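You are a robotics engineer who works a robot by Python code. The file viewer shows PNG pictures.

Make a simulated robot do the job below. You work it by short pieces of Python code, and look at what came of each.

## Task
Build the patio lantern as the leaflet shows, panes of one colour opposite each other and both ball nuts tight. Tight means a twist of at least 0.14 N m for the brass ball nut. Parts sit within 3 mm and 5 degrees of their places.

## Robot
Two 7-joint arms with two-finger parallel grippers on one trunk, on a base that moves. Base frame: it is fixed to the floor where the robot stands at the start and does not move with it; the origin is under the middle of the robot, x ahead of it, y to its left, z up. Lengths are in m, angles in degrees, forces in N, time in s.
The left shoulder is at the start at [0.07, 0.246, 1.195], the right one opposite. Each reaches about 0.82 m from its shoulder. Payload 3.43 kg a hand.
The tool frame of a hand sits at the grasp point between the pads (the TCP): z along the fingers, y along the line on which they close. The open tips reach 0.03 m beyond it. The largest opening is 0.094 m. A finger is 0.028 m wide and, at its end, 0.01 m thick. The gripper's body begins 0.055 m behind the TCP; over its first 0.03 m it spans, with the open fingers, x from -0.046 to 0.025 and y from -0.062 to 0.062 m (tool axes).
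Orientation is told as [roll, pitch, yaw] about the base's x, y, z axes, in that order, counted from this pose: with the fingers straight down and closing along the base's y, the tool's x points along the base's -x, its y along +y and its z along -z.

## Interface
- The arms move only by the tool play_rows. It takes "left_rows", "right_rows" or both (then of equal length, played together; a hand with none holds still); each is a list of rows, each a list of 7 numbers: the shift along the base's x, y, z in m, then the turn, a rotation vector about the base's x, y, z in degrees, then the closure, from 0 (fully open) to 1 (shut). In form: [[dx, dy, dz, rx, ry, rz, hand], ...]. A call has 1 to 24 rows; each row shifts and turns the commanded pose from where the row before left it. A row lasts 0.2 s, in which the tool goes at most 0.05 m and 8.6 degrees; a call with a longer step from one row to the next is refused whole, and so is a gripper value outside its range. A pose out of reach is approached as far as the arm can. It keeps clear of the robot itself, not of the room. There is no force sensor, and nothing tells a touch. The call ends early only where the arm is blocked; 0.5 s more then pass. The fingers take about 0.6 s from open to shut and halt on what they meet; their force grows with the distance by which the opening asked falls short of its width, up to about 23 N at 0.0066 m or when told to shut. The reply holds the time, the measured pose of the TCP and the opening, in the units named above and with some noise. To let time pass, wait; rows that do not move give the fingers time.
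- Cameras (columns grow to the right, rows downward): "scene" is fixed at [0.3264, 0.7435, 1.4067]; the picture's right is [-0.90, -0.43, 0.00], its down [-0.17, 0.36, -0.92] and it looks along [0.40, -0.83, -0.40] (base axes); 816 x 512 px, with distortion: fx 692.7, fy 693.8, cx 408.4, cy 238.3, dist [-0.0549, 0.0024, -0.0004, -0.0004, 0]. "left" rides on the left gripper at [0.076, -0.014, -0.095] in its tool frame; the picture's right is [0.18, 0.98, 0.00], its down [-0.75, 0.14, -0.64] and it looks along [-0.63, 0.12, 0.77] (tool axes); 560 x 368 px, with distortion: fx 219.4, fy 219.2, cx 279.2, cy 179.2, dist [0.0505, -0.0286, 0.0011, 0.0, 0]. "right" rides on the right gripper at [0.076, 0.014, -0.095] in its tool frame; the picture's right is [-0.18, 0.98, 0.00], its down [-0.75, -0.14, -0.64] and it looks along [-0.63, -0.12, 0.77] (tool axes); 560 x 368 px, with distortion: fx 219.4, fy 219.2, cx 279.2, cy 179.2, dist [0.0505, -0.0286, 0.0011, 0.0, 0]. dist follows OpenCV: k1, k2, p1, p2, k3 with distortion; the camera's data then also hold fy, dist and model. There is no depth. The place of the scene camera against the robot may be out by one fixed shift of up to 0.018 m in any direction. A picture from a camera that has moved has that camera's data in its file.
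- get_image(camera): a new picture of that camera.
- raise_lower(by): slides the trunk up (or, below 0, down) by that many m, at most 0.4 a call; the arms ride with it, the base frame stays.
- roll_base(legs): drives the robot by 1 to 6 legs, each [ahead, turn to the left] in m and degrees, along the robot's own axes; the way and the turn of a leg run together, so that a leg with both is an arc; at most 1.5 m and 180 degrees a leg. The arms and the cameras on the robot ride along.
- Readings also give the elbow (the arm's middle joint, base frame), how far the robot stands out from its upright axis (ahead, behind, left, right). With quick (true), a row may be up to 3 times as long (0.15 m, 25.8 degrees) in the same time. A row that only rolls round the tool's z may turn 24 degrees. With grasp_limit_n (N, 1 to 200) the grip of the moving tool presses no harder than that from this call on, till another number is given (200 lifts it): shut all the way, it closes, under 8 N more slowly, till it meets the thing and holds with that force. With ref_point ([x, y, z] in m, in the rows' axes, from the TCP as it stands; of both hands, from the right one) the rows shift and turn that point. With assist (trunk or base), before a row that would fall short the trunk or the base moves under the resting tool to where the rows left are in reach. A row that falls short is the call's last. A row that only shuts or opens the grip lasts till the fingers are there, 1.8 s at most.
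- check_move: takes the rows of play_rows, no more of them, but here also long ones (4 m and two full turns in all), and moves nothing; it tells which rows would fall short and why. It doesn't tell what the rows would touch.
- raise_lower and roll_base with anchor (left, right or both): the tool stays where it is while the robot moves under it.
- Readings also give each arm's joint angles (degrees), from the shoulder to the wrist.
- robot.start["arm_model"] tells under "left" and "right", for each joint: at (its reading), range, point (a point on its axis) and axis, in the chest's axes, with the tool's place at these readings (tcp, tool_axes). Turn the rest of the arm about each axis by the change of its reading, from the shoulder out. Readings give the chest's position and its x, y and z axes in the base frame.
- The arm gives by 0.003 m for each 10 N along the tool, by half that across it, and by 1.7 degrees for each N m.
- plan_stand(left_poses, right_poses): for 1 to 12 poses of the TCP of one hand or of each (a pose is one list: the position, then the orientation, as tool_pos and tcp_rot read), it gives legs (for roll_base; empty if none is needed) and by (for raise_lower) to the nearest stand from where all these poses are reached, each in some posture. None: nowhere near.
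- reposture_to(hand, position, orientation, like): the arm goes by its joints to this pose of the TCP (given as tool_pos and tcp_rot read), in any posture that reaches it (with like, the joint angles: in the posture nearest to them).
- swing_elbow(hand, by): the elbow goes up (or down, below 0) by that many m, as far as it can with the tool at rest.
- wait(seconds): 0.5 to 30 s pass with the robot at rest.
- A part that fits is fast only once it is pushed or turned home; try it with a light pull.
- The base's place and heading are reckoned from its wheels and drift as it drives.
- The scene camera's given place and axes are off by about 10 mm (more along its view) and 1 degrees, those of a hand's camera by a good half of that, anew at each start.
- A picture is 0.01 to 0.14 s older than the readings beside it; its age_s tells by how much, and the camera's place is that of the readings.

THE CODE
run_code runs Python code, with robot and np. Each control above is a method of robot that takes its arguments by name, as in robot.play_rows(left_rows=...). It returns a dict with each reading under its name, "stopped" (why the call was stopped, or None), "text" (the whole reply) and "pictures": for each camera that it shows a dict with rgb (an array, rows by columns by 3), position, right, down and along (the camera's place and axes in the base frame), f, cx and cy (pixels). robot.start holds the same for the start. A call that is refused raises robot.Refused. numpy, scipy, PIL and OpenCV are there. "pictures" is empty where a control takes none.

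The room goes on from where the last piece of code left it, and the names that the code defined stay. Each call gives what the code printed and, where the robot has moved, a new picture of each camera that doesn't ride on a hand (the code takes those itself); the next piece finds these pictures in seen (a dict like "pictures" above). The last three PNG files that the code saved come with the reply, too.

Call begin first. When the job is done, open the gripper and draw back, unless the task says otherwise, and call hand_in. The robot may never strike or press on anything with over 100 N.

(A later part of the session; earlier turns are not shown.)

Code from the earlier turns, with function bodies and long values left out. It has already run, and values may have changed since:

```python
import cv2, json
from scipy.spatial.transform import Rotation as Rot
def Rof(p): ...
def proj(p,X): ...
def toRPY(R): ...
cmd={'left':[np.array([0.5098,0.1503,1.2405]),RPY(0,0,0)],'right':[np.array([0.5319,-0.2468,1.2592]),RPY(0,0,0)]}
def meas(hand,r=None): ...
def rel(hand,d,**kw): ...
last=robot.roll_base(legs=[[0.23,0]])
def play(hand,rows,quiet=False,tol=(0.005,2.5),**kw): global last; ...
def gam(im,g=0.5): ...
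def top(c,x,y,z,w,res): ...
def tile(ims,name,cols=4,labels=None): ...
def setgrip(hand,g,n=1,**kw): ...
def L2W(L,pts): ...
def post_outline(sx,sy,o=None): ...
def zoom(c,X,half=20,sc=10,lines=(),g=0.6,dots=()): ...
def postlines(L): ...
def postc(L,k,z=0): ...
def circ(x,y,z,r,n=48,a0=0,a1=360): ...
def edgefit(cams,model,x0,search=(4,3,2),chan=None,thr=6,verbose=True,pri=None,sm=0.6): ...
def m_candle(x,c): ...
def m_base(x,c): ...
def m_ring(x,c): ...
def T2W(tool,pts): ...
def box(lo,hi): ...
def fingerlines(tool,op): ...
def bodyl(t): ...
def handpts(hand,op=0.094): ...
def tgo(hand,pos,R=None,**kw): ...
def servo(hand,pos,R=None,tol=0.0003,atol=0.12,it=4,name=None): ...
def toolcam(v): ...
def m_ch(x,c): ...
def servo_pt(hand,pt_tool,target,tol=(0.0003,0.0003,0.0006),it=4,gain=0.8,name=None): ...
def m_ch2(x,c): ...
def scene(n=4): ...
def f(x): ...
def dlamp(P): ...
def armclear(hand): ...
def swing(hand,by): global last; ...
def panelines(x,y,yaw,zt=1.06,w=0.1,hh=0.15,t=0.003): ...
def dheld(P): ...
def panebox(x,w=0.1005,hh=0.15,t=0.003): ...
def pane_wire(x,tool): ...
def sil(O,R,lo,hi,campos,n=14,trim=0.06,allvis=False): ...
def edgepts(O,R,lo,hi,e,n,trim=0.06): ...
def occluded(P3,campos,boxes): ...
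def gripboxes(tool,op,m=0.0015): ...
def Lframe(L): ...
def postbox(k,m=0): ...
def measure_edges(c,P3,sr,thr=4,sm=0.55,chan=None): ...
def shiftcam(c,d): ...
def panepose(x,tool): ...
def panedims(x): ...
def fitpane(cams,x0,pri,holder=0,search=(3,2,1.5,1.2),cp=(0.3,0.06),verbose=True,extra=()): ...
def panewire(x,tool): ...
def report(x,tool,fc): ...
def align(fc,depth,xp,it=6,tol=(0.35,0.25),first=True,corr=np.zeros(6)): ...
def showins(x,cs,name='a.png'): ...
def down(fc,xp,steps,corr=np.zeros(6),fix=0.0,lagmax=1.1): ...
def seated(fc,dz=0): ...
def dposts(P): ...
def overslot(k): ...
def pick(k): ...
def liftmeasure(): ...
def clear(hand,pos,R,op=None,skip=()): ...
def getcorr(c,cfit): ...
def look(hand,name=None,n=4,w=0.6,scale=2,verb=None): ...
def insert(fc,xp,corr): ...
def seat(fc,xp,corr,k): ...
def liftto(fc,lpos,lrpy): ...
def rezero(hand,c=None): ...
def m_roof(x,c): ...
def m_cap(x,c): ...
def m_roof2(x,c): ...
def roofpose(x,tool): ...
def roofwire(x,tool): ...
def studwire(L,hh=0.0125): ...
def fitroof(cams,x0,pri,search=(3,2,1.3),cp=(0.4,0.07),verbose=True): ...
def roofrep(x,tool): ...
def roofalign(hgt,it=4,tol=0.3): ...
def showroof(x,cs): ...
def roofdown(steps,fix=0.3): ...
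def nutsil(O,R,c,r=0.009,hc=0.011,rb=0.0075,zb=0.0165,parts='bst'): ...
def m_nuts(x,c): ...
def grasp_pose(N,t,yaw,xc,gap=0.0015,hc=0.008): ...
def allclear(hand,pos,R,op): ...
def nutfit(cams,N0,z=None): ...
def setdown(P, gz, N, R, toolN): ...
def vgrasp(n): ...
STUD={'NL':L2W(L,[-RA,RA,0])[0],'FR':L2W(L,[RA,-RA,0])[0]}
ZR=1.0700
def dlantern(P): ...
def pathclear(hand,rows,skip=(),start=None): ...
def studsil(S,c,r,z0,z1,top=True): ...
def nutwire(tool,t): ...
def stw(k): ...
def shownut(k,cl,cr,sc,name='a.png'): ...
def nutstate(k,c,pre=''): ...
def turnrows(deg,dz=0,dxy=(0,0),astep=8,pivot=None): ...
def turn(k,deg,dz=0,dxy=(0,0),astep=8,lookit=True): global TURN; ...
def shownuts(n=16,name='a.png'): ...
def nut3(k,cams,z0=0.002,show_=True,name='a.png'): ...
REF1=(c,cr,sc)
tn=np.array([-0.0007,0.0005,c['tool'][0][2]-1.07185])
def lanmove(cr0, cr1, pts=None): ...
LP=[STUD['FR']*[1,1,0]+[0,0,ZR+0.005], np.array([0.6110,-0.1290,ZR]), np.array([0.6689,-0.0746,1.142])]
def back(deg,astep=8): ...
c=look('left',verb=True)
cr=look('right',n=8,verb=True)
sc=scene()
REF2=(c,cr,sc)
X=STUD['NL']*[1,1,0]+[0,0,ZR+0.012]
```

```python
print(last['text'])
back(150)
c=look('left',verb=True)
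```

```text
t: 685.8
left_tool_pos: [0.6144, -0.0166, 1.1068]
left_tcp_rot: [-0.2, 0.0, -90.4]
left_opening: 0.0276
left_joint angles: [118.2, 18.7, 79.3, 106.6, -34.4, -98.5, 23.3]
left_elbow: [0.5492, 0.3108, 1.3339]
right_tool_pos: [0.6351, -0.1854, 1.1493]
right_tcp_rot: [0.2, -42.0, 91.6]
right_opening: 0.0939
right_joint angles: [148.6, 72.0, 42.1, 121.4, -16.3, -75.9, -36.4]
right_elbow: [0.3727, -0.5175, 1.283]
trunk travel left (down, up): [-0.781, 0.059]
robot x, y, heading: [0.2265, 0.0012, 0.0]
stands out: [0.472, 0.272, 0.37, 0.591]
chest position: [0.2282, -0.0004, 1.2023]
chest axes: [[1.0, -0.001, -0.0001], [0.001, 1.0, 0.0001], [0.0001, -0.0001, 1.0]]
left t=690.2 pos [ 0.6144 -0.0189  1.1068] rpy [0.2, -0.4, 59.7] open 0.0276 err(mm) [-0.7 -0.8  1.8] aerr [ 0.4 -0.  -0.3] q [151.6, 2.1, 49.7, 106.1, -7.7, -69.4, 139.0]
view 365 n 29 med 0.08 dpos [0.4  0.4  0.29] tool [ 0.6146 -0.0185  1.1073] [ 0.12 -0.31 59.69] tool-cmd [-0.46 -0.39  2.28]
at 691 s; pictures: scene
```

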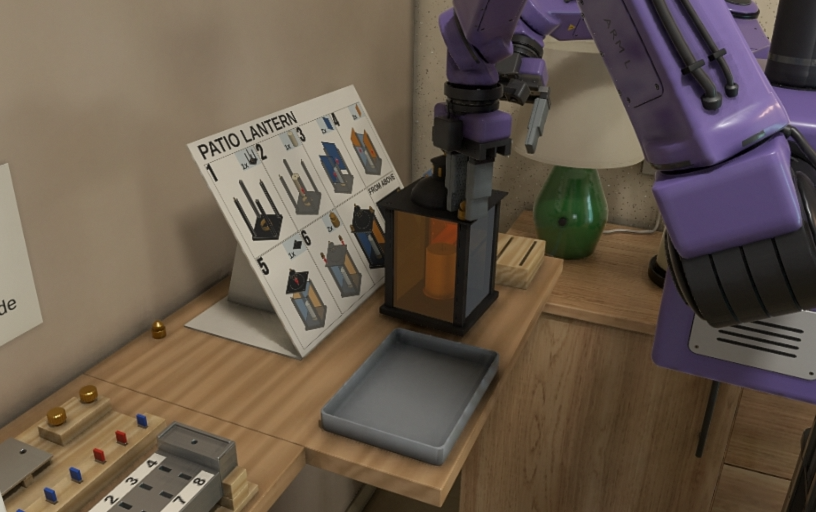

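```python
def stroke_grip(k,h,NXY,tz=0.0318):
    global tn
    c=rezero('left')
    tn=np.array([-0.0005,0.0005,tz])
    c=servo_pt('left',tn,np.r_[NXY,ZR+h],tol=(0.0004,0.0004,0.0004),it=3)
    rezero('left',c)
    setgrip('left',1,quiet=True); setgrip('left',1,3)
    c=look('left'); nutstate(k,c,'gripped'); return c
NXY=np.array([0.6152,-0.0165])
c=stroke_grip('NL',0.0012,NXY)
nutims=[]
cr0=look('right',w=0,n=2)
def tstep(k,deg,dz=None):
    c,r=turn(k,deg,dz=deg/360*0.0008 if dz is None else dz)
    p,R=meas('left'); cr=look('right',w=0,n=2)
    print('      read lag',np.round((p-cmd['left'][0])*1e3,1),np.round(Rot.from_matrix(R@cmd['left'][1].T).as_rotvec(degrees=True),2),'lantern px',[tuple(map(float,u[:2])) if u else None for u in lanmove(cr0,cr,LP)])
    return c
for i in range(5): tstep('NL',-30)
shownuts()
```

```text
e [ 0.73  1.05 -4.34]
   e [-0.02  0.05 -0.73]
   e [ 0.04 -0.38  0.06]
left t=696.2 pos [ 0.6153 -0.0184  1.1032] rpy [0.2, -0.3, 59.7] open 0.0181 err(mm) [-0.  -1.4  0.3] aerr [ 0.4  0.  -0.3] q [151.3, 2.0, 49.3, 106.4, -8.3, -68.6, 138.6]
gripped n=27 yaw 59.64 nut-stud [0.3  0.24] above roof 1.19 lag [ 0.13 -0.14  0.05] drot [ 0.32 -0.05 -0.36] open 0.0181
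turned 613 q7 117.2 n=15 yaw 29.69 nut-stud [0.6  0.32] above roof 0.78 lag [ 0.56  0.15 -0.29] drot [-0.06  0.18 -0.31] open 0.0181
      read lag [ 0.4 -1.3  0.2] [-0.15  0.26 -0.3 ] lantern px [(0.38, 0.25), (0.12, 0.38), (0.12, 0.12)]
turned 643 q7 95.5 n=8 yaw -0.39 nut-stud [0.84 0.32] above roof 0.84 lag [ 0.6   0.02 -0.17] drot [ 0.18 -0.19 -0.39] open 0.0181
      read lag [ 1.4 -0.6  0.2] [ 0.1 -0.2 -0.4] lantern px [(1.12, 0.5), (1.0, 0.12), (0.75, 0.38)]
turned 673 q7 71.4 n=22 yaw -30.23 nut-stud [0.14 0.37] above roof 0.08 lag [ 0.04  0.25 -0.85] drot [-0.14  0.06 -0.23] open 0.0169
      read lag [ 0.6 -1.  -0.7] [-0.09  0.05 -0.4 ] lantern px [(0.0, 0.12), (-0.12, 0.12), (-0.12, 0.0)]
turned 703 q7 47.9 n=48 yaw -60.07 nut-stud [0.38 0.19] above roof 0.10 lag [ 0.29  0.06 -0.76] drot [-0.12  0.08 -0.07] open 0.0169
      read lag [ 1.  -1.  -0.7] [-0.09 -0.05 -0.1 ] lantern px [(0.5, 0.38), (0.25, 0.5), (0.25, 0.25)]
turned 733 q7 23.2 n=64 yaw -90.33 nut-stud [0.45 0.44] above roof 0.01 lag [ 0.35  0.3  -0.79] drot [-0.12  0.06 -0.33] open 0.0169
      read lag [ 1.  -0.6  0.4] [-0.2 -0.1 -0.4] lantern px [(0.5, 0.38), (0.12, 0.5), (0.12, 0.25)]
at 706 s; pictures: scene, a.png
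```

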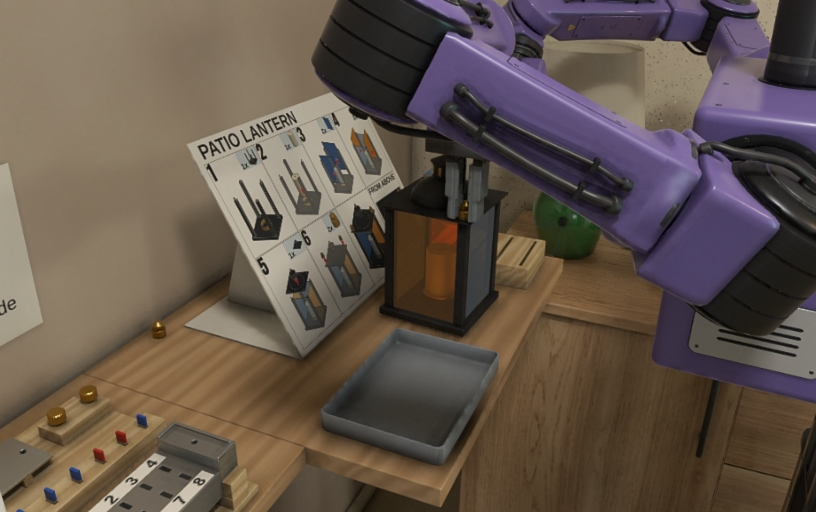

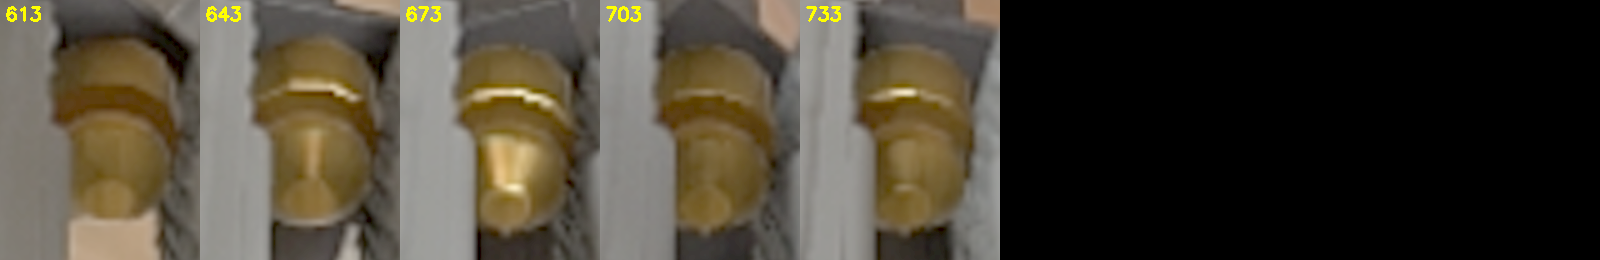

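```python
c=look('left',verb=True); cr=look('right',n=8,verb=True); sc=scene()
x=nut3('NL',[c,cr,sc]); x=nut3('NL',[c,cr],show_=False); print('nut in tool',c['tool'][1].T@(x-c['tool'][0]))
```

```text
view 382 n 65 med 0.12 dpos [-0.37  0.39 -0.74] tool [ 0.615  -0.0154  1.102 ] [ -0.04  -0.13 -90.33] tool-cmd [ 0.36  0.35 -0.62]
view 383 n 92 med 0.07 dpos [ 0.21 -0.18 -0.08] tool [ 0.6352 -0.1854  1.1498] [  0.24 -41.98  91.68] tool-cmd [ 0.25 -0.4  -0.22]
fit [0.61536, -0.01607, 1.07068] [(20, 0.49), (26, 0.26), (27, 0.23)]
nut [0.36 0.43 0.68]
fit [0.61557, -0.01608, 1.07084] [(24, 0.69), (26, 0.31)]
nut [0.57 0.42 0.84]
nut in tool [-0.0006  0.0006  0.0311]
at 707 s; pictures: scene, a.png
```

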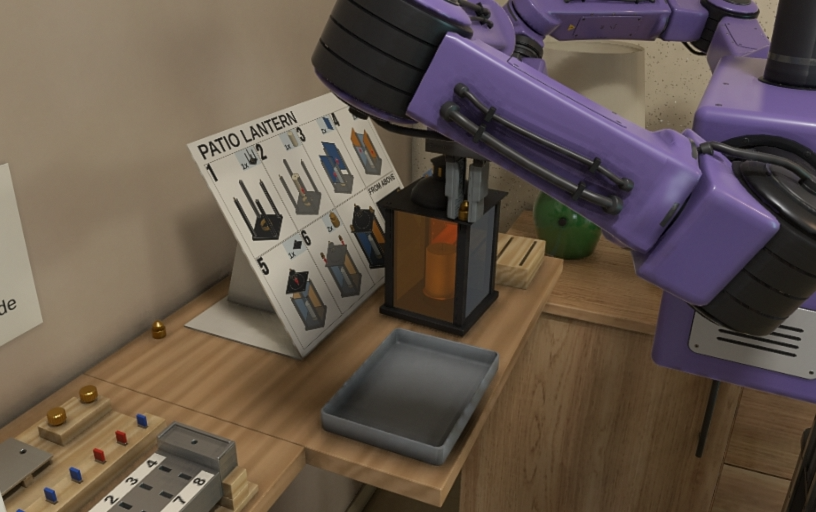

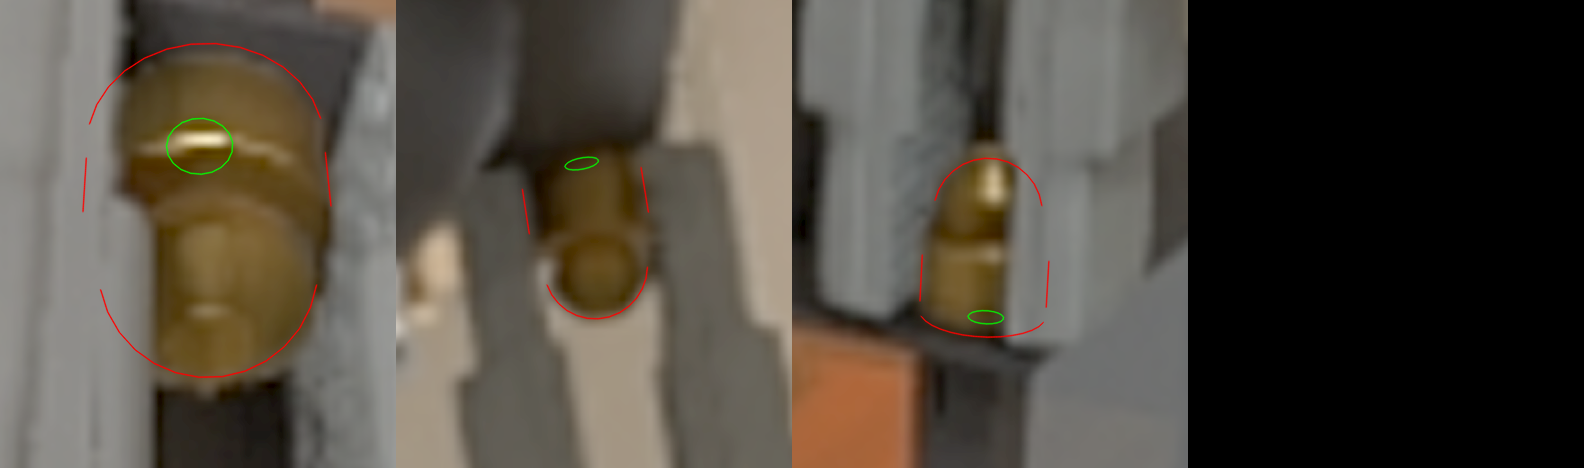

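```python
tn=np.array([-0.0008,0.0005,0.0311])
for i in range(6): tstep('NL',-25)
shownuts()
```

```text
turned 758 q7 2.5 n=44 yaw -115.55 nut-stud [0.44 0.05] above roof 0.73 lag [ 0.33  0.25 -0.72] drot [-0.18  0.02 -0.55] open 0.0169
      read lag [ 1.1 -0.8  0.4] [-0.13 -0.05 -0.6 ] lantern px [(1.12, 0.75), (0.5, 1.0), (0.5, 0.38)]
turned 783 q7 -18.0 n=3 yaw -140.14 nut-stud [ 0.85 -1.29] above roof 0.14 lag [ 0.72 -1.04 -1.25] drot [-0.29 -0.   -0.14] open 0.0169
      read lag [ 0.1 -1.4 -1.6] [-0.28  0.03 -0.2 ] lantern px [(0.75, 0.5), (0.38, 0.5), (0.25, 0.38)]
turned 808 q7 -39.2 n=0 yaw -165.56 nut-stud [ 0.44 -1.3 ] above roof -0.31 lag [ 0.25 -1.1  -1.65] drot [-0.21 -0.12 -0.56] open 0.0169
      read lag [-0.1 -1.6 -1.6] [-0.26 -0.17 -0.6 ] lantern px [(0.75, 0.5), (0.38, 0.5), (0.25, 0.25)]
turned 833 q7 -59.2 n=0 yaw 169.85 nut-stud [ 0.73 -1.16] above roof 0.76 lag [ 0.63 -0.93 -0.52] drot [-0.25  0.07 -0.15] open 0.0169
      read lag [ 0.8 -0.1  0.2] [-0.28  0.15 -0.2 ] lantern px [(0.62, 0.38), (0.38, 0.62), (0.25, 0.25)]
turned 858 q7 -79.6 n=0 yaw 144.96 nut-stud [ 1.26 -0.82] above roof 0.93 lag [ 1.14 -0.6  -0.29] drot [-0.22  0.03 -0.04] open 0.0169
      read lag [ 0.5 -0.2  0.2] [-0.22  0.03 -0.1 ] lantern px [(1.12, 0.75), (0.62, 1.12), (0.62, 0.5)]
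turned 883 q7 -99.8 n=9 yaw 119.67 nut-stud [ 0.16 -0.84] above roof 1.26 lag [ 0.05 -0.77  0.09] drot [ 0.05  0.04 -0.33] open 0.0169
      read lag [-0.5 -1.5  0.8] [-0.  -0.  -0.4] lantern px [(0.62, 0.25), (0.38, 0.5), (0.25, 0.25)]
at 718 s; pictures: scene, a.png
```

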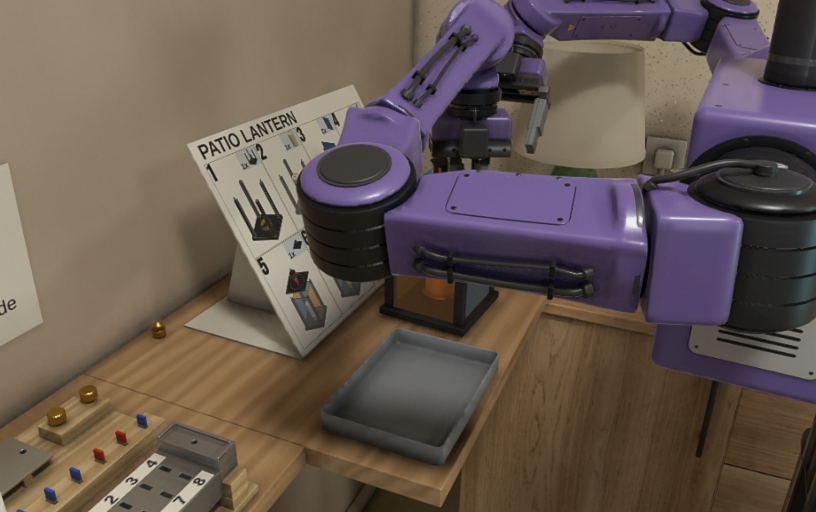

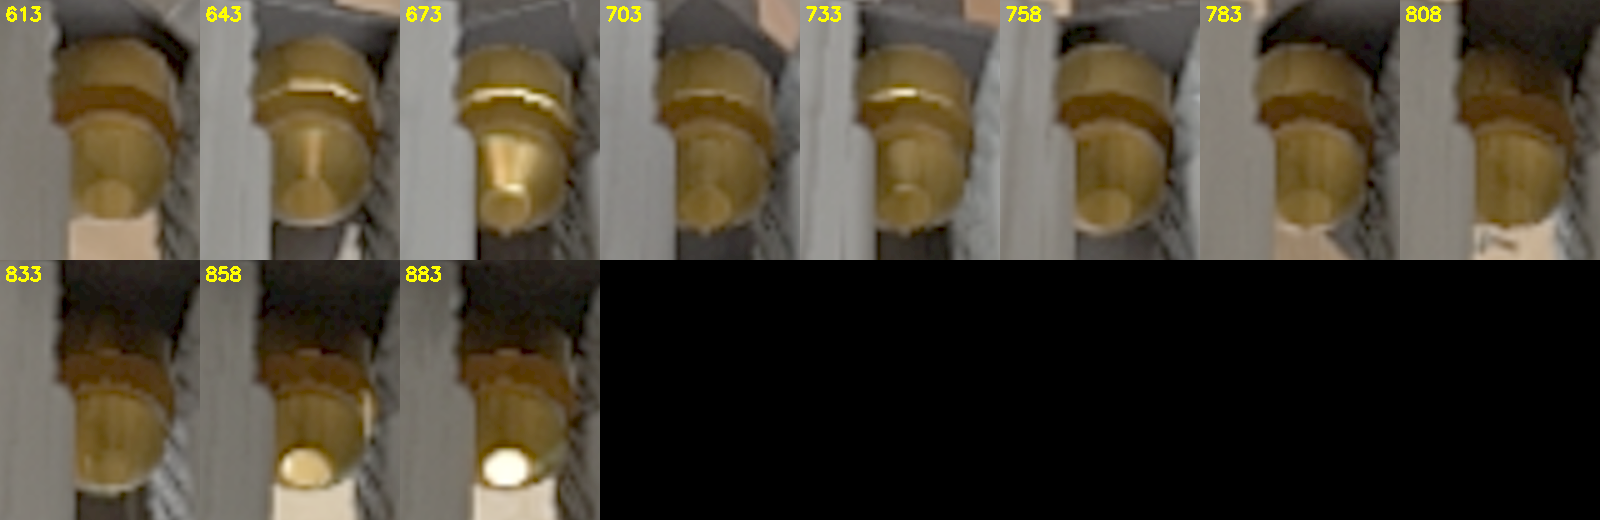

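```python
setgrip('left',0.71,2)
rel('left',[0,0,0.002],quiet=True,n=2)
back(-90-(toRPY(cmd['left'][1])[2]-360))
c=look('left',verb=True); cr=look('right',n=8,verb=True); sc=scene()
x=nut3('NL',[c,cr,sc],z0=0.0006); x=nut3('NL',[c,cr],z0=0.0006,show_=False)
REF3=(c,cr,sc)
X=STUD['NL']*[1,1,0]+[0,0,ZR+0.012]
tile([zoom(r_[j],X,(18,22),9,stw('NL')) for j in (1,2) for r_ in (REF1,REF2,REF3)],'b.png',3)
print(lanmove(REF1[1],cr,LP))
```

```text
left t=718.5 pos [ 0.6163 -0.0179  1.1033] rpy [0.1, 0.0, 119.8] open 0.0269 err(mm) [ 0.3 -0.9  1. ] aerr [-0.   0.1 -0.2] q [87.1, 16.7, 107.5, 106.3, -36.8, -135.9, -99.8]
left t=723.5 pos [ 0.6144 -0.0155  1.104 ] rpy [-0.1, 0.1, -90.5] open 0.0269 err(mm) [-0.2  0.3 -0.3] aerr [ 0.1  0.1 -0.5] q [118.0, 18.8, 79.4, 106.7, -34.5, -98.6, 23.3]
view 396 n 65 med 0.11 dpos [-0.02  0.19 -0.16] tool [ 0.6145 -0.0152  1.1045] [ -0.11   0.14 -90.48] tool-cmd [-0.1   0.57  0.19]
view 397 n 93 med 0.07 dpos [0.16 0.11 0.03] tool [ 0.6351 -0.185   1.1498] [  0.21 -41.96  91.7 ] tool-cmd [ 0.12  0.03 -0.16]
fit [0.6152, -0.01719, 1.07023] [(37, 0.6), (24, 0.19), (33, 0.71)]
nut [ 0.2  -0.69  0.23]
fit [0.61519, -0.01718, 1.0703] [(37, 0.61), (24, 0.19)]
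nut [ 0.19 -0.68  0.3 ]
[(np.float64(0.0), np.float64(0.0), 1.0), (np.float64(0.12), np.float64(0.25), 0.99), (np.float64(0.0), np.float64(0.0), 0.99)]
at 725 s; pictures: scene, a.png, b.png
```

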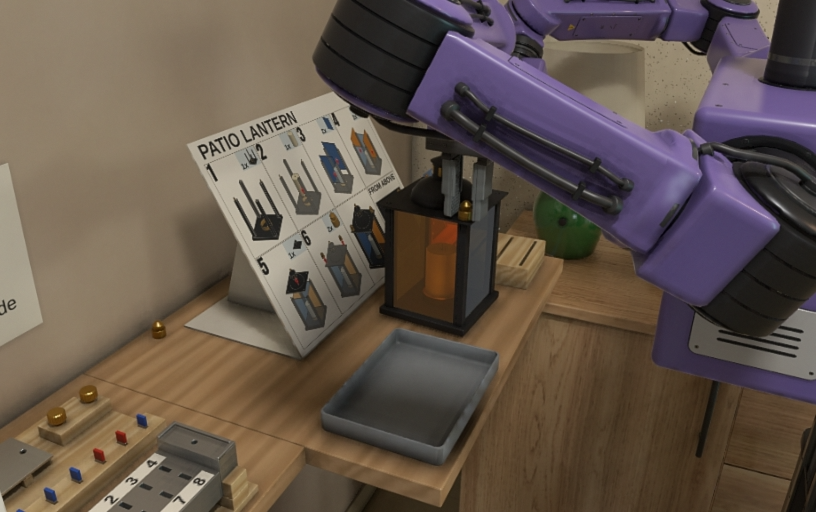

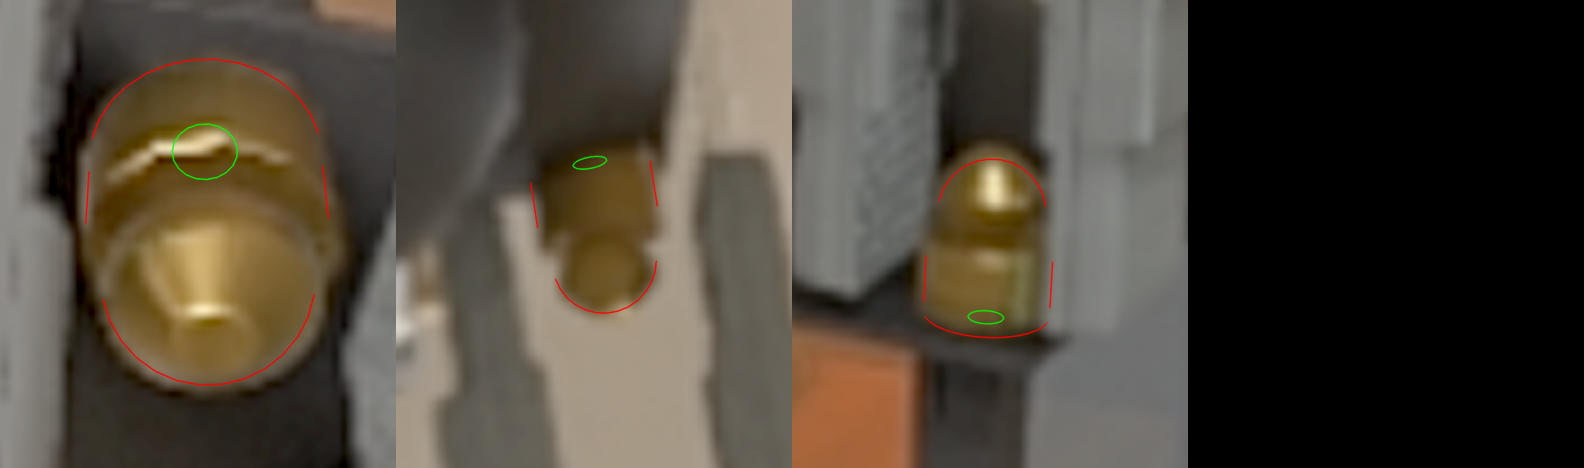

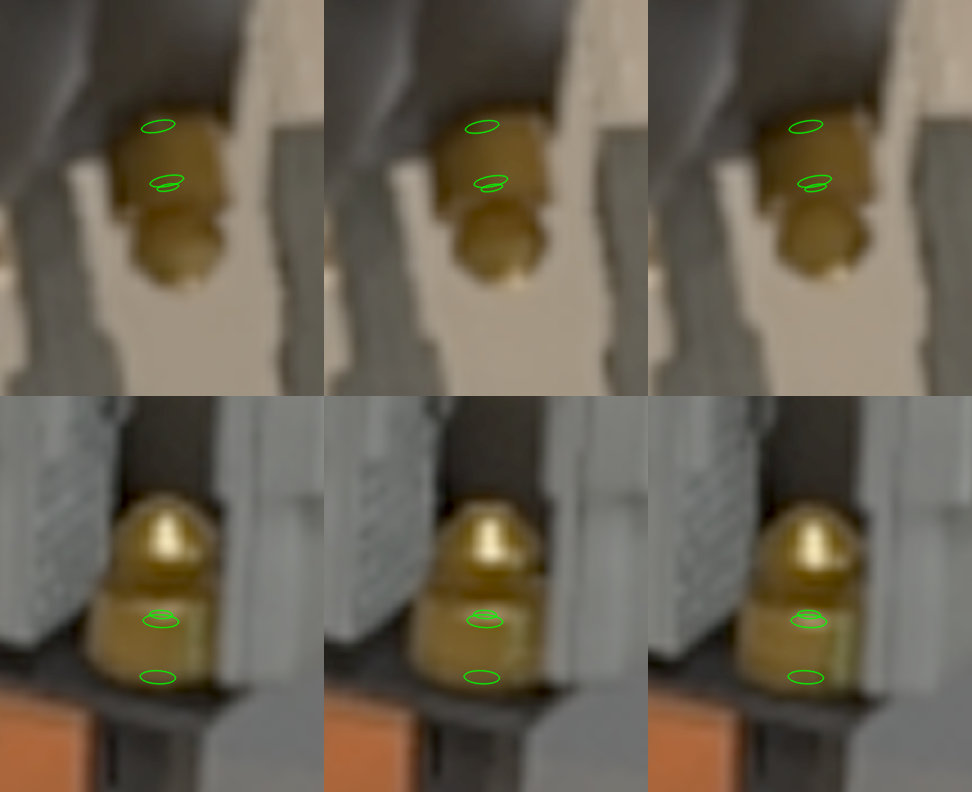

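```python
back(120)
c=stroke_grip('NL',0.0004,NXY,tz=0.0320)
nutims=[]
cr0=look('right',w=0,n=2); op0=last['left_opening']
def tstep(k,deg,dz=None):
    c,r=turn(k,deg,dz=deg/360*0.0008 if dz is None else dz)
    p,R=meas('left'); cr=look('right',w=0,n=2); lm=[tuple(map(float,u[:2])) if u else None for u in lanmove(cr0,cr,LP)]
    print('      read lag',np.round((p-cmd['left'][0])*1e3,1),np.round(Rot.from_matrix(R@cmd['left'][1].T).as_rotvec(degrees=True),2),'lantern px',lm)
    return c,r,max(np.hypot(*u) for u in lm if u)
for i in range(10):
    c,r,m=tstep('NL',-12)
    if m>2.2 or abs(last['left_opening']-op0)>0.0003: break
shownuts()
```

```text
left t=728.2 pos [ 0.614  -0.0174  1.107 ] rpy [0.2, 0.2, 29.7] open 0.0269 err(mm) [-0.7  0.   2.7] aerr [ 0.1  0.3 -0.3] q [144.6, 7.5, 55.4, 106.1, -16.1, -74.3, 117.5]
   e [ 0.49 -0.18 -3.03]
   e [ 0.17  0.18 -0.68]
   e [0.01 0.23 0.26]
left t=733.0 pos [ 0.6156 -0.0177  1.103 ] rpy [0.3, 0.2, 29.5] open 0.0171 err(mm) [ 0.4 -0.2  0.9] aerr [ 0.2  0.3 -0.5] q [144.3, 7.3, 55.2, 106.2, -16.4, -73.8, 117.3]
gripped n=14 yaw 29.58 nut-stud [0.02 0.1 ] above roof 0.12 lag [-0.17  0.31 -0.02] drot [ 0.14  0.38 -0.42] open 0.0171
turned 895 q7 107.9 n=17 yaw 17.56 nut-stud [0.14 0.14] above roof -0.33 lag [-0.17  0.45 -0.44] drot [-0.05  0.18 -0.44] open 0.0171
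      read lag [ 0.4 -0.1  0.9] [-0.03  0.1  -0.5 ] lantern px [(0.12, 0.0), (0.12, 0.0), (0.12, 0.0)]
turned 907 q7 99.1 n=23 yaw 5.66 nut-stud [0.16 0.  ] above roof 0.10 lag [-0.1   0.25  0.02] drot [ 0.07  0.26 -0.34] open 0.0171
      read lag [ 0.5 -0.2  0.9] [-0.03  0.3  -0.4 ] lantern px [(0.0, 0.0), (5.0, 5.0), (-0.12, 0.0)]
at 736 s; pictures: scene, a.png
```

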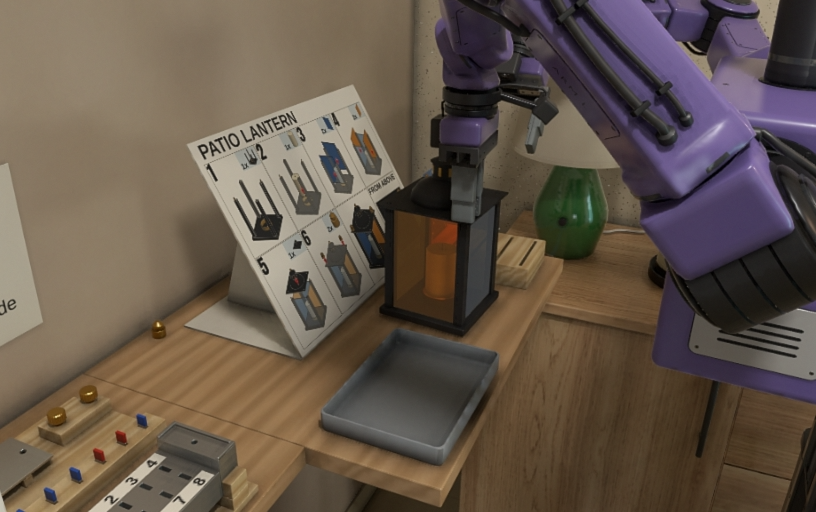

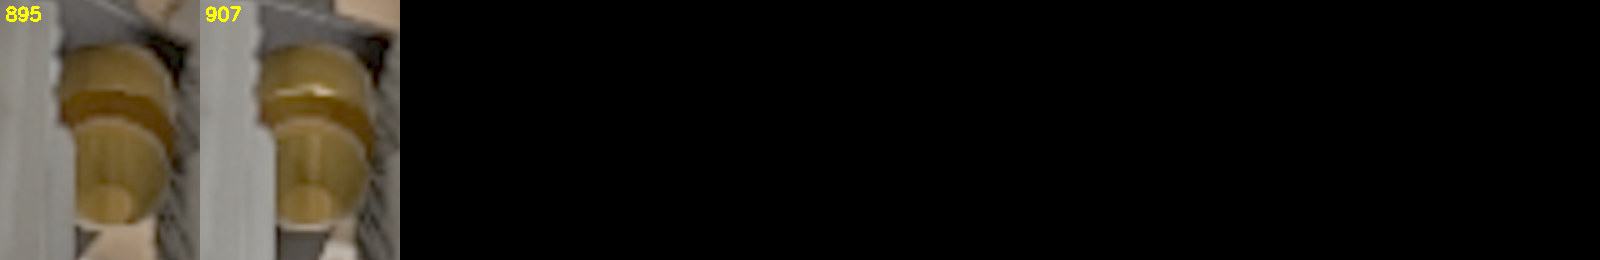

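```python
LP=[LP[0],LP[2]] if len(LP)==3 else LP
for i in range(10):
    c,r,m=tstep('NL',-12)
    if m>2.2 or abs(last['left_opening']-op0)>0.00035: break
shownuts()
```

```text
turned 919 q7 90.4 n=1 yaw -6.26 nut-stud [ 0.79 -0.39] above roof -0.37 lag [ 0.48 -0.14 -0.43] drot [ 0.07  0.17 -0.26] open 0.0171
      read lag [1.1 0.  0.3] [ 0.12  0.19 -0.2 ] lantern px [(-0.12, -0.12), (-0.12, -0.12)]
turned 931 q7 80.5 n=14 yaw -18.36 nut-stud [0.12 0.1 ] above roof -0.47 lag [-0.19  0.31 -0.5 ] drot [ 0.14  0.18 -0.36] open 0.0171
      read lag [1.2 0.  0.4] [ 0.16  0.16 -0.5 ] lantern px [(0.0, 0.0), (-0.12, 0.0)]
turned 943 q7 71.6 n=22 yaw -30.29 nut-stud [0.5 0.1] above roof -0.72 lag [ 0.19  0.27 -0.72] drot [ 0.22  0.16 -0.29] open 0.0171
      read lag [ 1.3 -0.   0.4] [ 0.27  0.07 -0.4 ] lantern px [(0.0, 0.0), (-0.12, 0.0)]
turned 955 q7 62.4 n=39 yaw -42.18 nut-stud [0.88 0.05] above roof -0.86 lag [ 0.56  0.24 -0.84] drot [ 0.19  0.14 -0.18] open 0.0171
      read lag [ 1.4 -0.1  0.4] [ 0.21  0.08 -0.2 ] lantern px [(0.0, 0.0), (-0.12, -0.25)]
turned 967 q7 52.2 n=55 yaw -54.28 nut-stud [0.62 0.06] above roof -0.97 lag [ 0.26  0.24 -0.92] drot [ 0.2   0.07 -0.28] open 0.0171
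      read lag [ 1.5 -0.1  0.4] [ 0.14 -0.02 -0.3 ] lantern px [(0.62, 0.38), (0.25, 0.25)]
turned 979 q7 42.9 n=55 yaw -66.27 nut-stud [ 0.59 -0.06] above roof -0.87 lag [ 0.22  0.11 -0.79] drot [ 0.22  0.05 -0.27] open 0.0171
      read lag [ 1.6 -0.2  0.4] [ 0.22 -0.01 -0.3 ] lantern px [(0.62, 0.38), (0.25, 0.25)]
turned 991 q7 32.7 n=62 yaw -78.18 nut-stud [ 0.49 -0.07] above roof -0.90 lag [ 0.09  0.1  -0.79] drot [ 0.21  0.   -0.18] open 0.0171
      read lag [ 1.6 -0.3  0.4] [ 0.12 -0.08 -0.2 ] lantern px [(0.5, 0.25), (0.25, 0.25)]
turned 1003 q7 22.9 n=64 yaw -90.36 nut-stud [0.49 0.02] above roof -0.79 lag [ 0.09  0.2  -0.65] drot [ 0.2  -0.   -0.36] open 0.0171
      read lag [ 1.6 -0.4  0.4] [ 0.2 -0.1 -0.4] lantern px [(0.62, 0.38), (0.25, 0.25)]
turned 1015 q7 13.5 n=63 yaw -102.27 nut-stud [ 0.38 -0.22] above roof -1.03 lag [-0.08 -0.05 -0.87] drot [ 0.22 -0.09 -0.27] open 0.0171
      read lag [-0.5 -0.3  0.5] [ 0.17 -0.14 -0.2 ] lantern px [(0.5, 0.38), (0.25, 0.25)]
turned 1027 q7 2.9 n=45 yaw -114.36 nut-stud [ 0.33 -0.01] above roof -0.88 lag [-0.11  0.19 -0.7 ] drot [ 0.17 -0.09 -0.36] open 0.0171
      read lag [-0.5 -0.4  0.5] [ 0.23 -0.21 -0.4 ] lantern px [(0.62, 0.38), (0.25, 0.25)]
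at 750 s; pictures: scene, a.png
```

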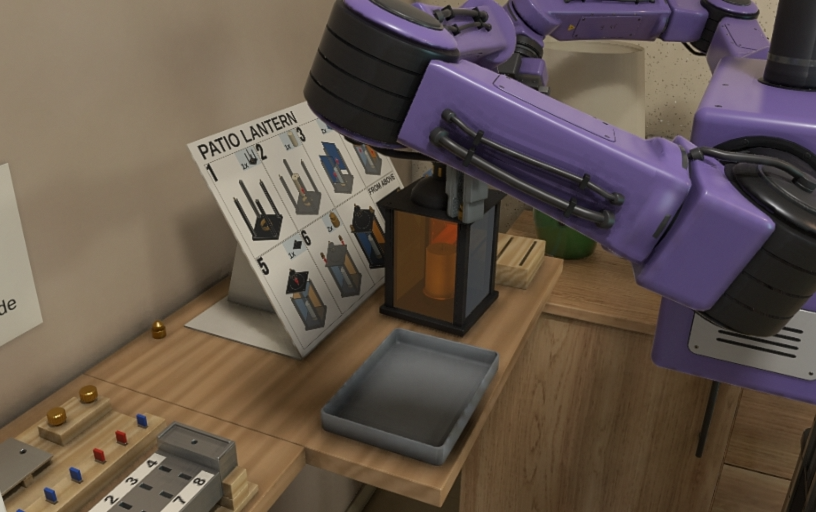

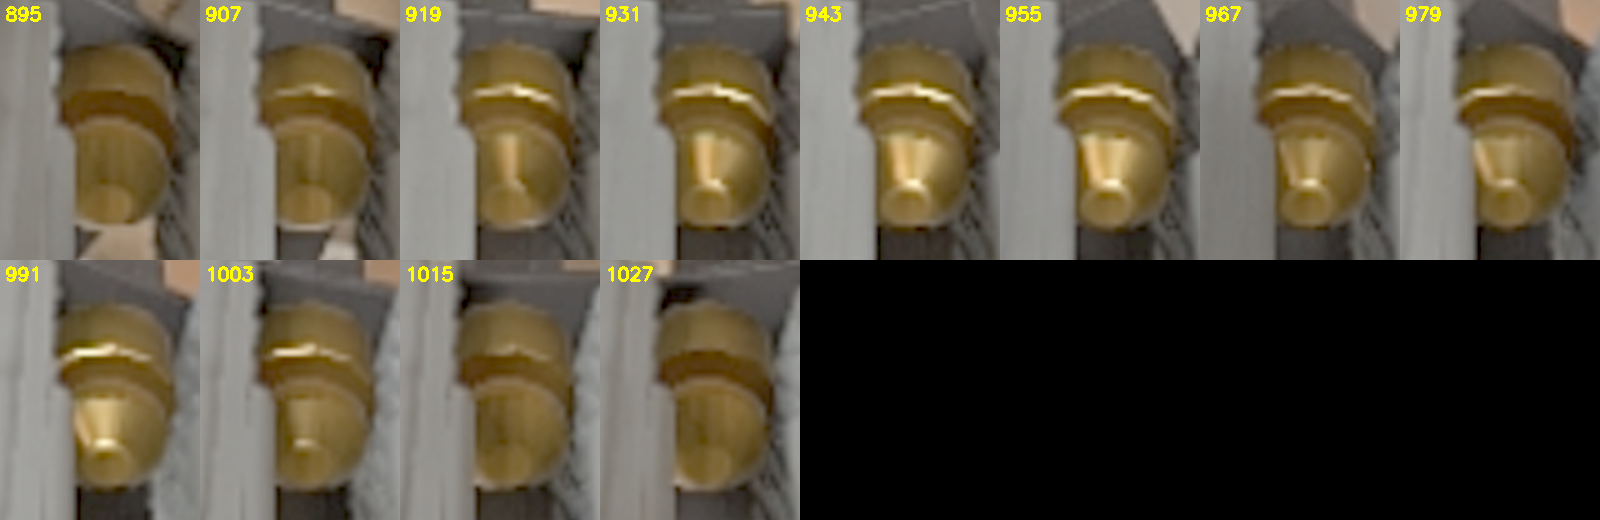

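```python
for i in range(10):
    c,r,m=tstep('NL',-12,dz=0)
    if m>2.2 or abs(last['left_opening']-op0)>0.00035: break
shownuts()
```

```text
turned 1039 q7 -6.9 n=19 yaw -126.37 nut-stud [0.31 0.03] above roof -1.09 lag [-0.17  0.25 -0.9 ] drot [ 0.12 -0.15 -0.37] open 0.0171
      read lag [-0.6 -0.4  0.5] [ 0.02 -0.14 -0.3 ] lantern px [(0.5, 0.25), (0.25, 0.25)]
turned 1051 q7 -16.4 n=5 yaw -138.33 nut-stud [ 0.43 -1.1 ] above roof -0.90 lag [-0.06 -0.82 -0.71] drot [ 0.01 -0.16 -0.33] open 0.017
      read lag [-0.6 -0.5  0.5] [-0.01 -0.14 -0.4 ] lantern px [(0.88, 0.38), (0.38, 0.38)]
turned 1063 q7 -26.9 n=2 yaw -150.27 nut-stud [ 0.45 -1.28] above roof -0.48 lag [-0.03 -0.94 -0.3 ] drot [-0.09 -0.14 -0.27] open 0.017
      read lag [-0.8 -0.6  0.4] [-0.09 -0.05 -0.2 ] lantern px [(0.88, 0.38), (0.38, 0.25)]
turned 1075 q7 -36.2 n=0 yaw -162.14 nut-stud [ 0.35 -1.41] above roof -0.19 lag [-0.13 -1.08 -0.  ] drot [-0.08 -0.15 -0.14] open 0.017
      read lag [-0.8 -0.5  0.4] [-0.06 -0.13 -0.2 ] lantern px [(0.88, 0.5), (0.38, 0.38)]
turned 1087 q7 -47.0 n=0 yaw -174.48 nut-stud [ 0.04 -1.47] above roof -0.45 lag [-0.42 -1.12 -0.26] drot [-0.12 -0.1  -0.48] open 0.017
      read lag [-0.9 -0.6  0.4] [-0.09 -0.11 -0.6 ] lantern px [(0.5, 0.38), (0.0, 0.12)]
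turned 1099 q7 -57.0 n=0 yaw 173.42 nut-stud [-0.2  -1.45] above roof -0.24 lag [-0.65 -1.07 -0.06] drot [-0.17 -0.1  -0.58] open 0.0171
      read lag [-1.  -0.6  0.3] [-0.11 -0.09 -0.6 ] lantern px [(0.25, 0.25), (0.0, 0.12)]
turned 1111 q7 -66.8 n=0 yaw 161.48 nut-stud [-0.44 -1.15] above roof -0.11 lag [-0.84 -0.73  0.07] drot [-0.23 -0.   -0.52] open 0.0171
      read lag [-1.  -0.5  0.3] [-0.22 -0.03 -0.6 ] lantern px [(0.25, 0.25), (0.0, 0.12)]
turned 1123 q7 -76.2 n=0 yaw 149.33 nut-stud [ 0.26 -1.68] above roof -0.48 lag [-0.13 -1.29 -0.3 ] drot [-0.2   0.02 -0.67] open 0.017
      read lag [ 0.2 -1.7 -0.3] [-0.22  0.01 -0.6 ] lantern px [(0.38, 0.25), (0.0, 0.25)]
turned 1135 q7 -86.2 n=0 yaw 137.50 nut-stud [ 0.33 -1.87] above roof -0.23 lag [-0.03 -1.49 -0.05] drot [-0.18  0.08 -0.5 ] open 0.017
      read lag [ 0.1 -1.6 -0.3] [-0.08  0.21 -0.5 ] lantern px [(0.25, 0.25), (-0.12, 0.12)]
turned 1147 q7 -95.7 n=7 yaw 125.25 nut-stud [-0.02 -0.68] above roof 0.06 lag [-0.37 -0.34  0.25] drot [-0.11  0.1  -0.75] open 0.017
      read lag [-0.  -1.6 -0.4] [-0.2  0.1 -0.8] lantern px [(0.25, 0.25), (-0.12, 0.12)]
at 764 s; pictures: scene, a.png
```

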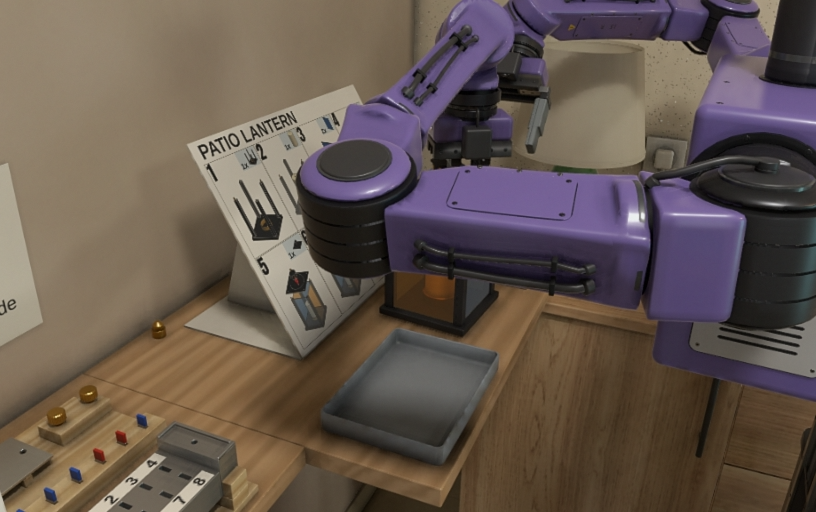

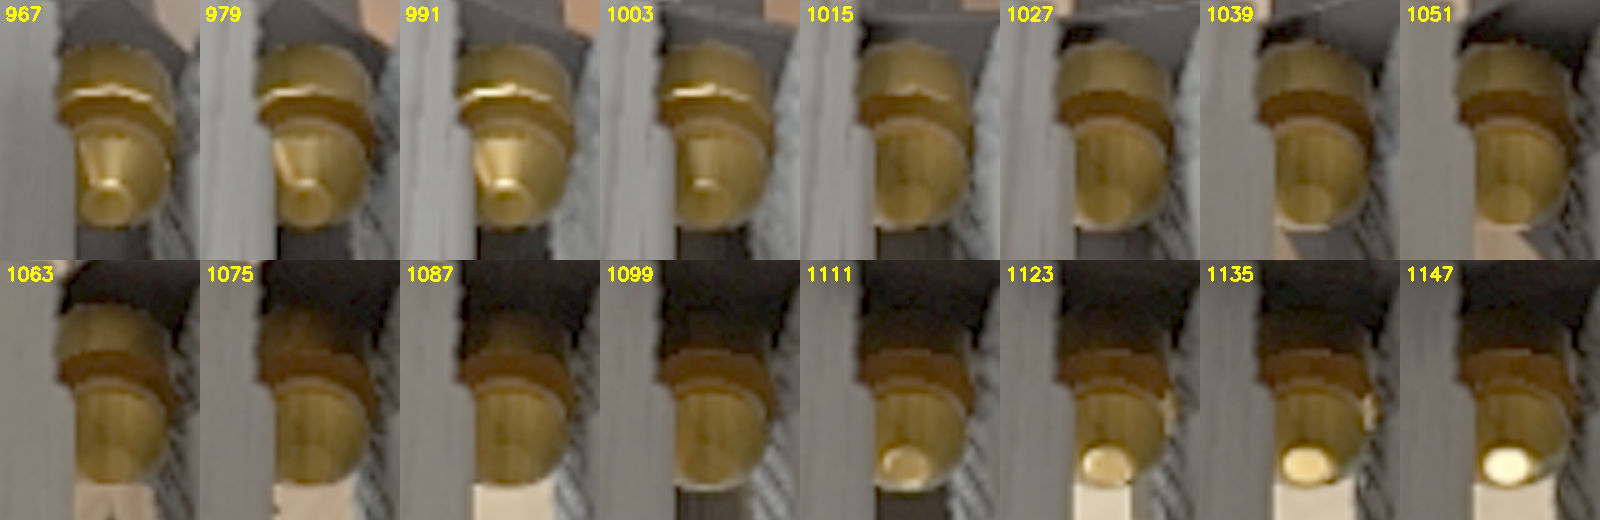

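```python
setgrip('left',0.71,2)
rel('left',[0,0,0.002],quiet=True,n=2)
back(-90-(toRPY(cmd['left'][1])[2]-360))
c=look('left',verb=True); cr=look('right',n=8,verb=True); sc=scene()
x=nut3('NL',[c,cr,sc],z0=0.000); x=nut3('NL',[c,cr],z0=0.000,show_=False)
REF4=(c,cr,sc)
X=STUD['NL']*[1,1,0]+[0,0,ZR+0.012]
tile([zoom(r_[j],X,(18,22),9,stw('NL')) for j in (1,2) for r_ in (REF1,REF2,REF3,REF4)],'b.png',4)
print(lanmove(REF1[1],cr,LP))
for r_ in (REF2,REF3,REF4): print(lanmove(REF1[1],r_[1],[X+[0,0,0.006]]),lanmove(REF1[2],r_[2],[X+[0,0,0.004]]))
```

```text
left t=764.5 pos [ 0.6159 -0.0156  1.1006] rpy [0.2, 0.0, 125.7] open 0.0272 err(mm) [-0.2  1.3 -1.2] aerr [-0.1  0.2 -0.3] q [87.5, 17.3, 106.5, 106.6, -38.0, -133.9, -95.4]
left t=769.4 pos [ 0.6162 -0.0164  1.1032] rpy [0.0, 0.2, -90.3] open 0.0272 err(mm) [ 1.3 -0.1 -0.6] aerr [ 0.2 -0.  -0.3] q [118.7, 18.5, 78.5, 106.6, -34.7, -97.5, 22.7]
view 448 n 66 med 0.11 dpos [-0.76  0.06  0.28] tool [ 0.6151 -0.0158  1.1028] [ -0.     0.21 -90.3 ] tool-cmd [ 0.23  0.49 -1.04]
view 449 n 93 med 0.08 dpos [ 0.16 -0.37  0.13] tool [ 0.6351 -0.1849  1.1498] [  0.2  -41.96  91.7 ] tool-cmd [ 0.08  0.08 -0.2 ]
fit [0.61515, -0.01684, 1.06995] [(37, 0.68), (24, 0.15), (37, 0.79)]
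nut [ 0.15 -0.34 -0.05]
fit [0.61512, -0.01665, 1.06985] [(37, 0.65), (24, 0.14)]
nut [ 0.12 -0.15 -0.15]
[(np.float64(0.0), np.float64(0.0), 1.0), (np.float64(0.0), np.float64(0.12), 0.99)]
[(np.float64(-0.12), np.float64(-0.38), 0.99)] [(np.float64(0.0), np.float64(0.5), 0.98)]
[(np.float64(-0.25), np.float64(-0.75), 0.99)] [(np.float64(-0.25), np.float64(1.0), 0.98)]
[(np.float64(-0.38), np.float64(-1.12), 0.98)] [(np.float64(-0.38), np.float64(1.38), 0.96)]
at 771 s; pictures: scene, a.png, b.png
```

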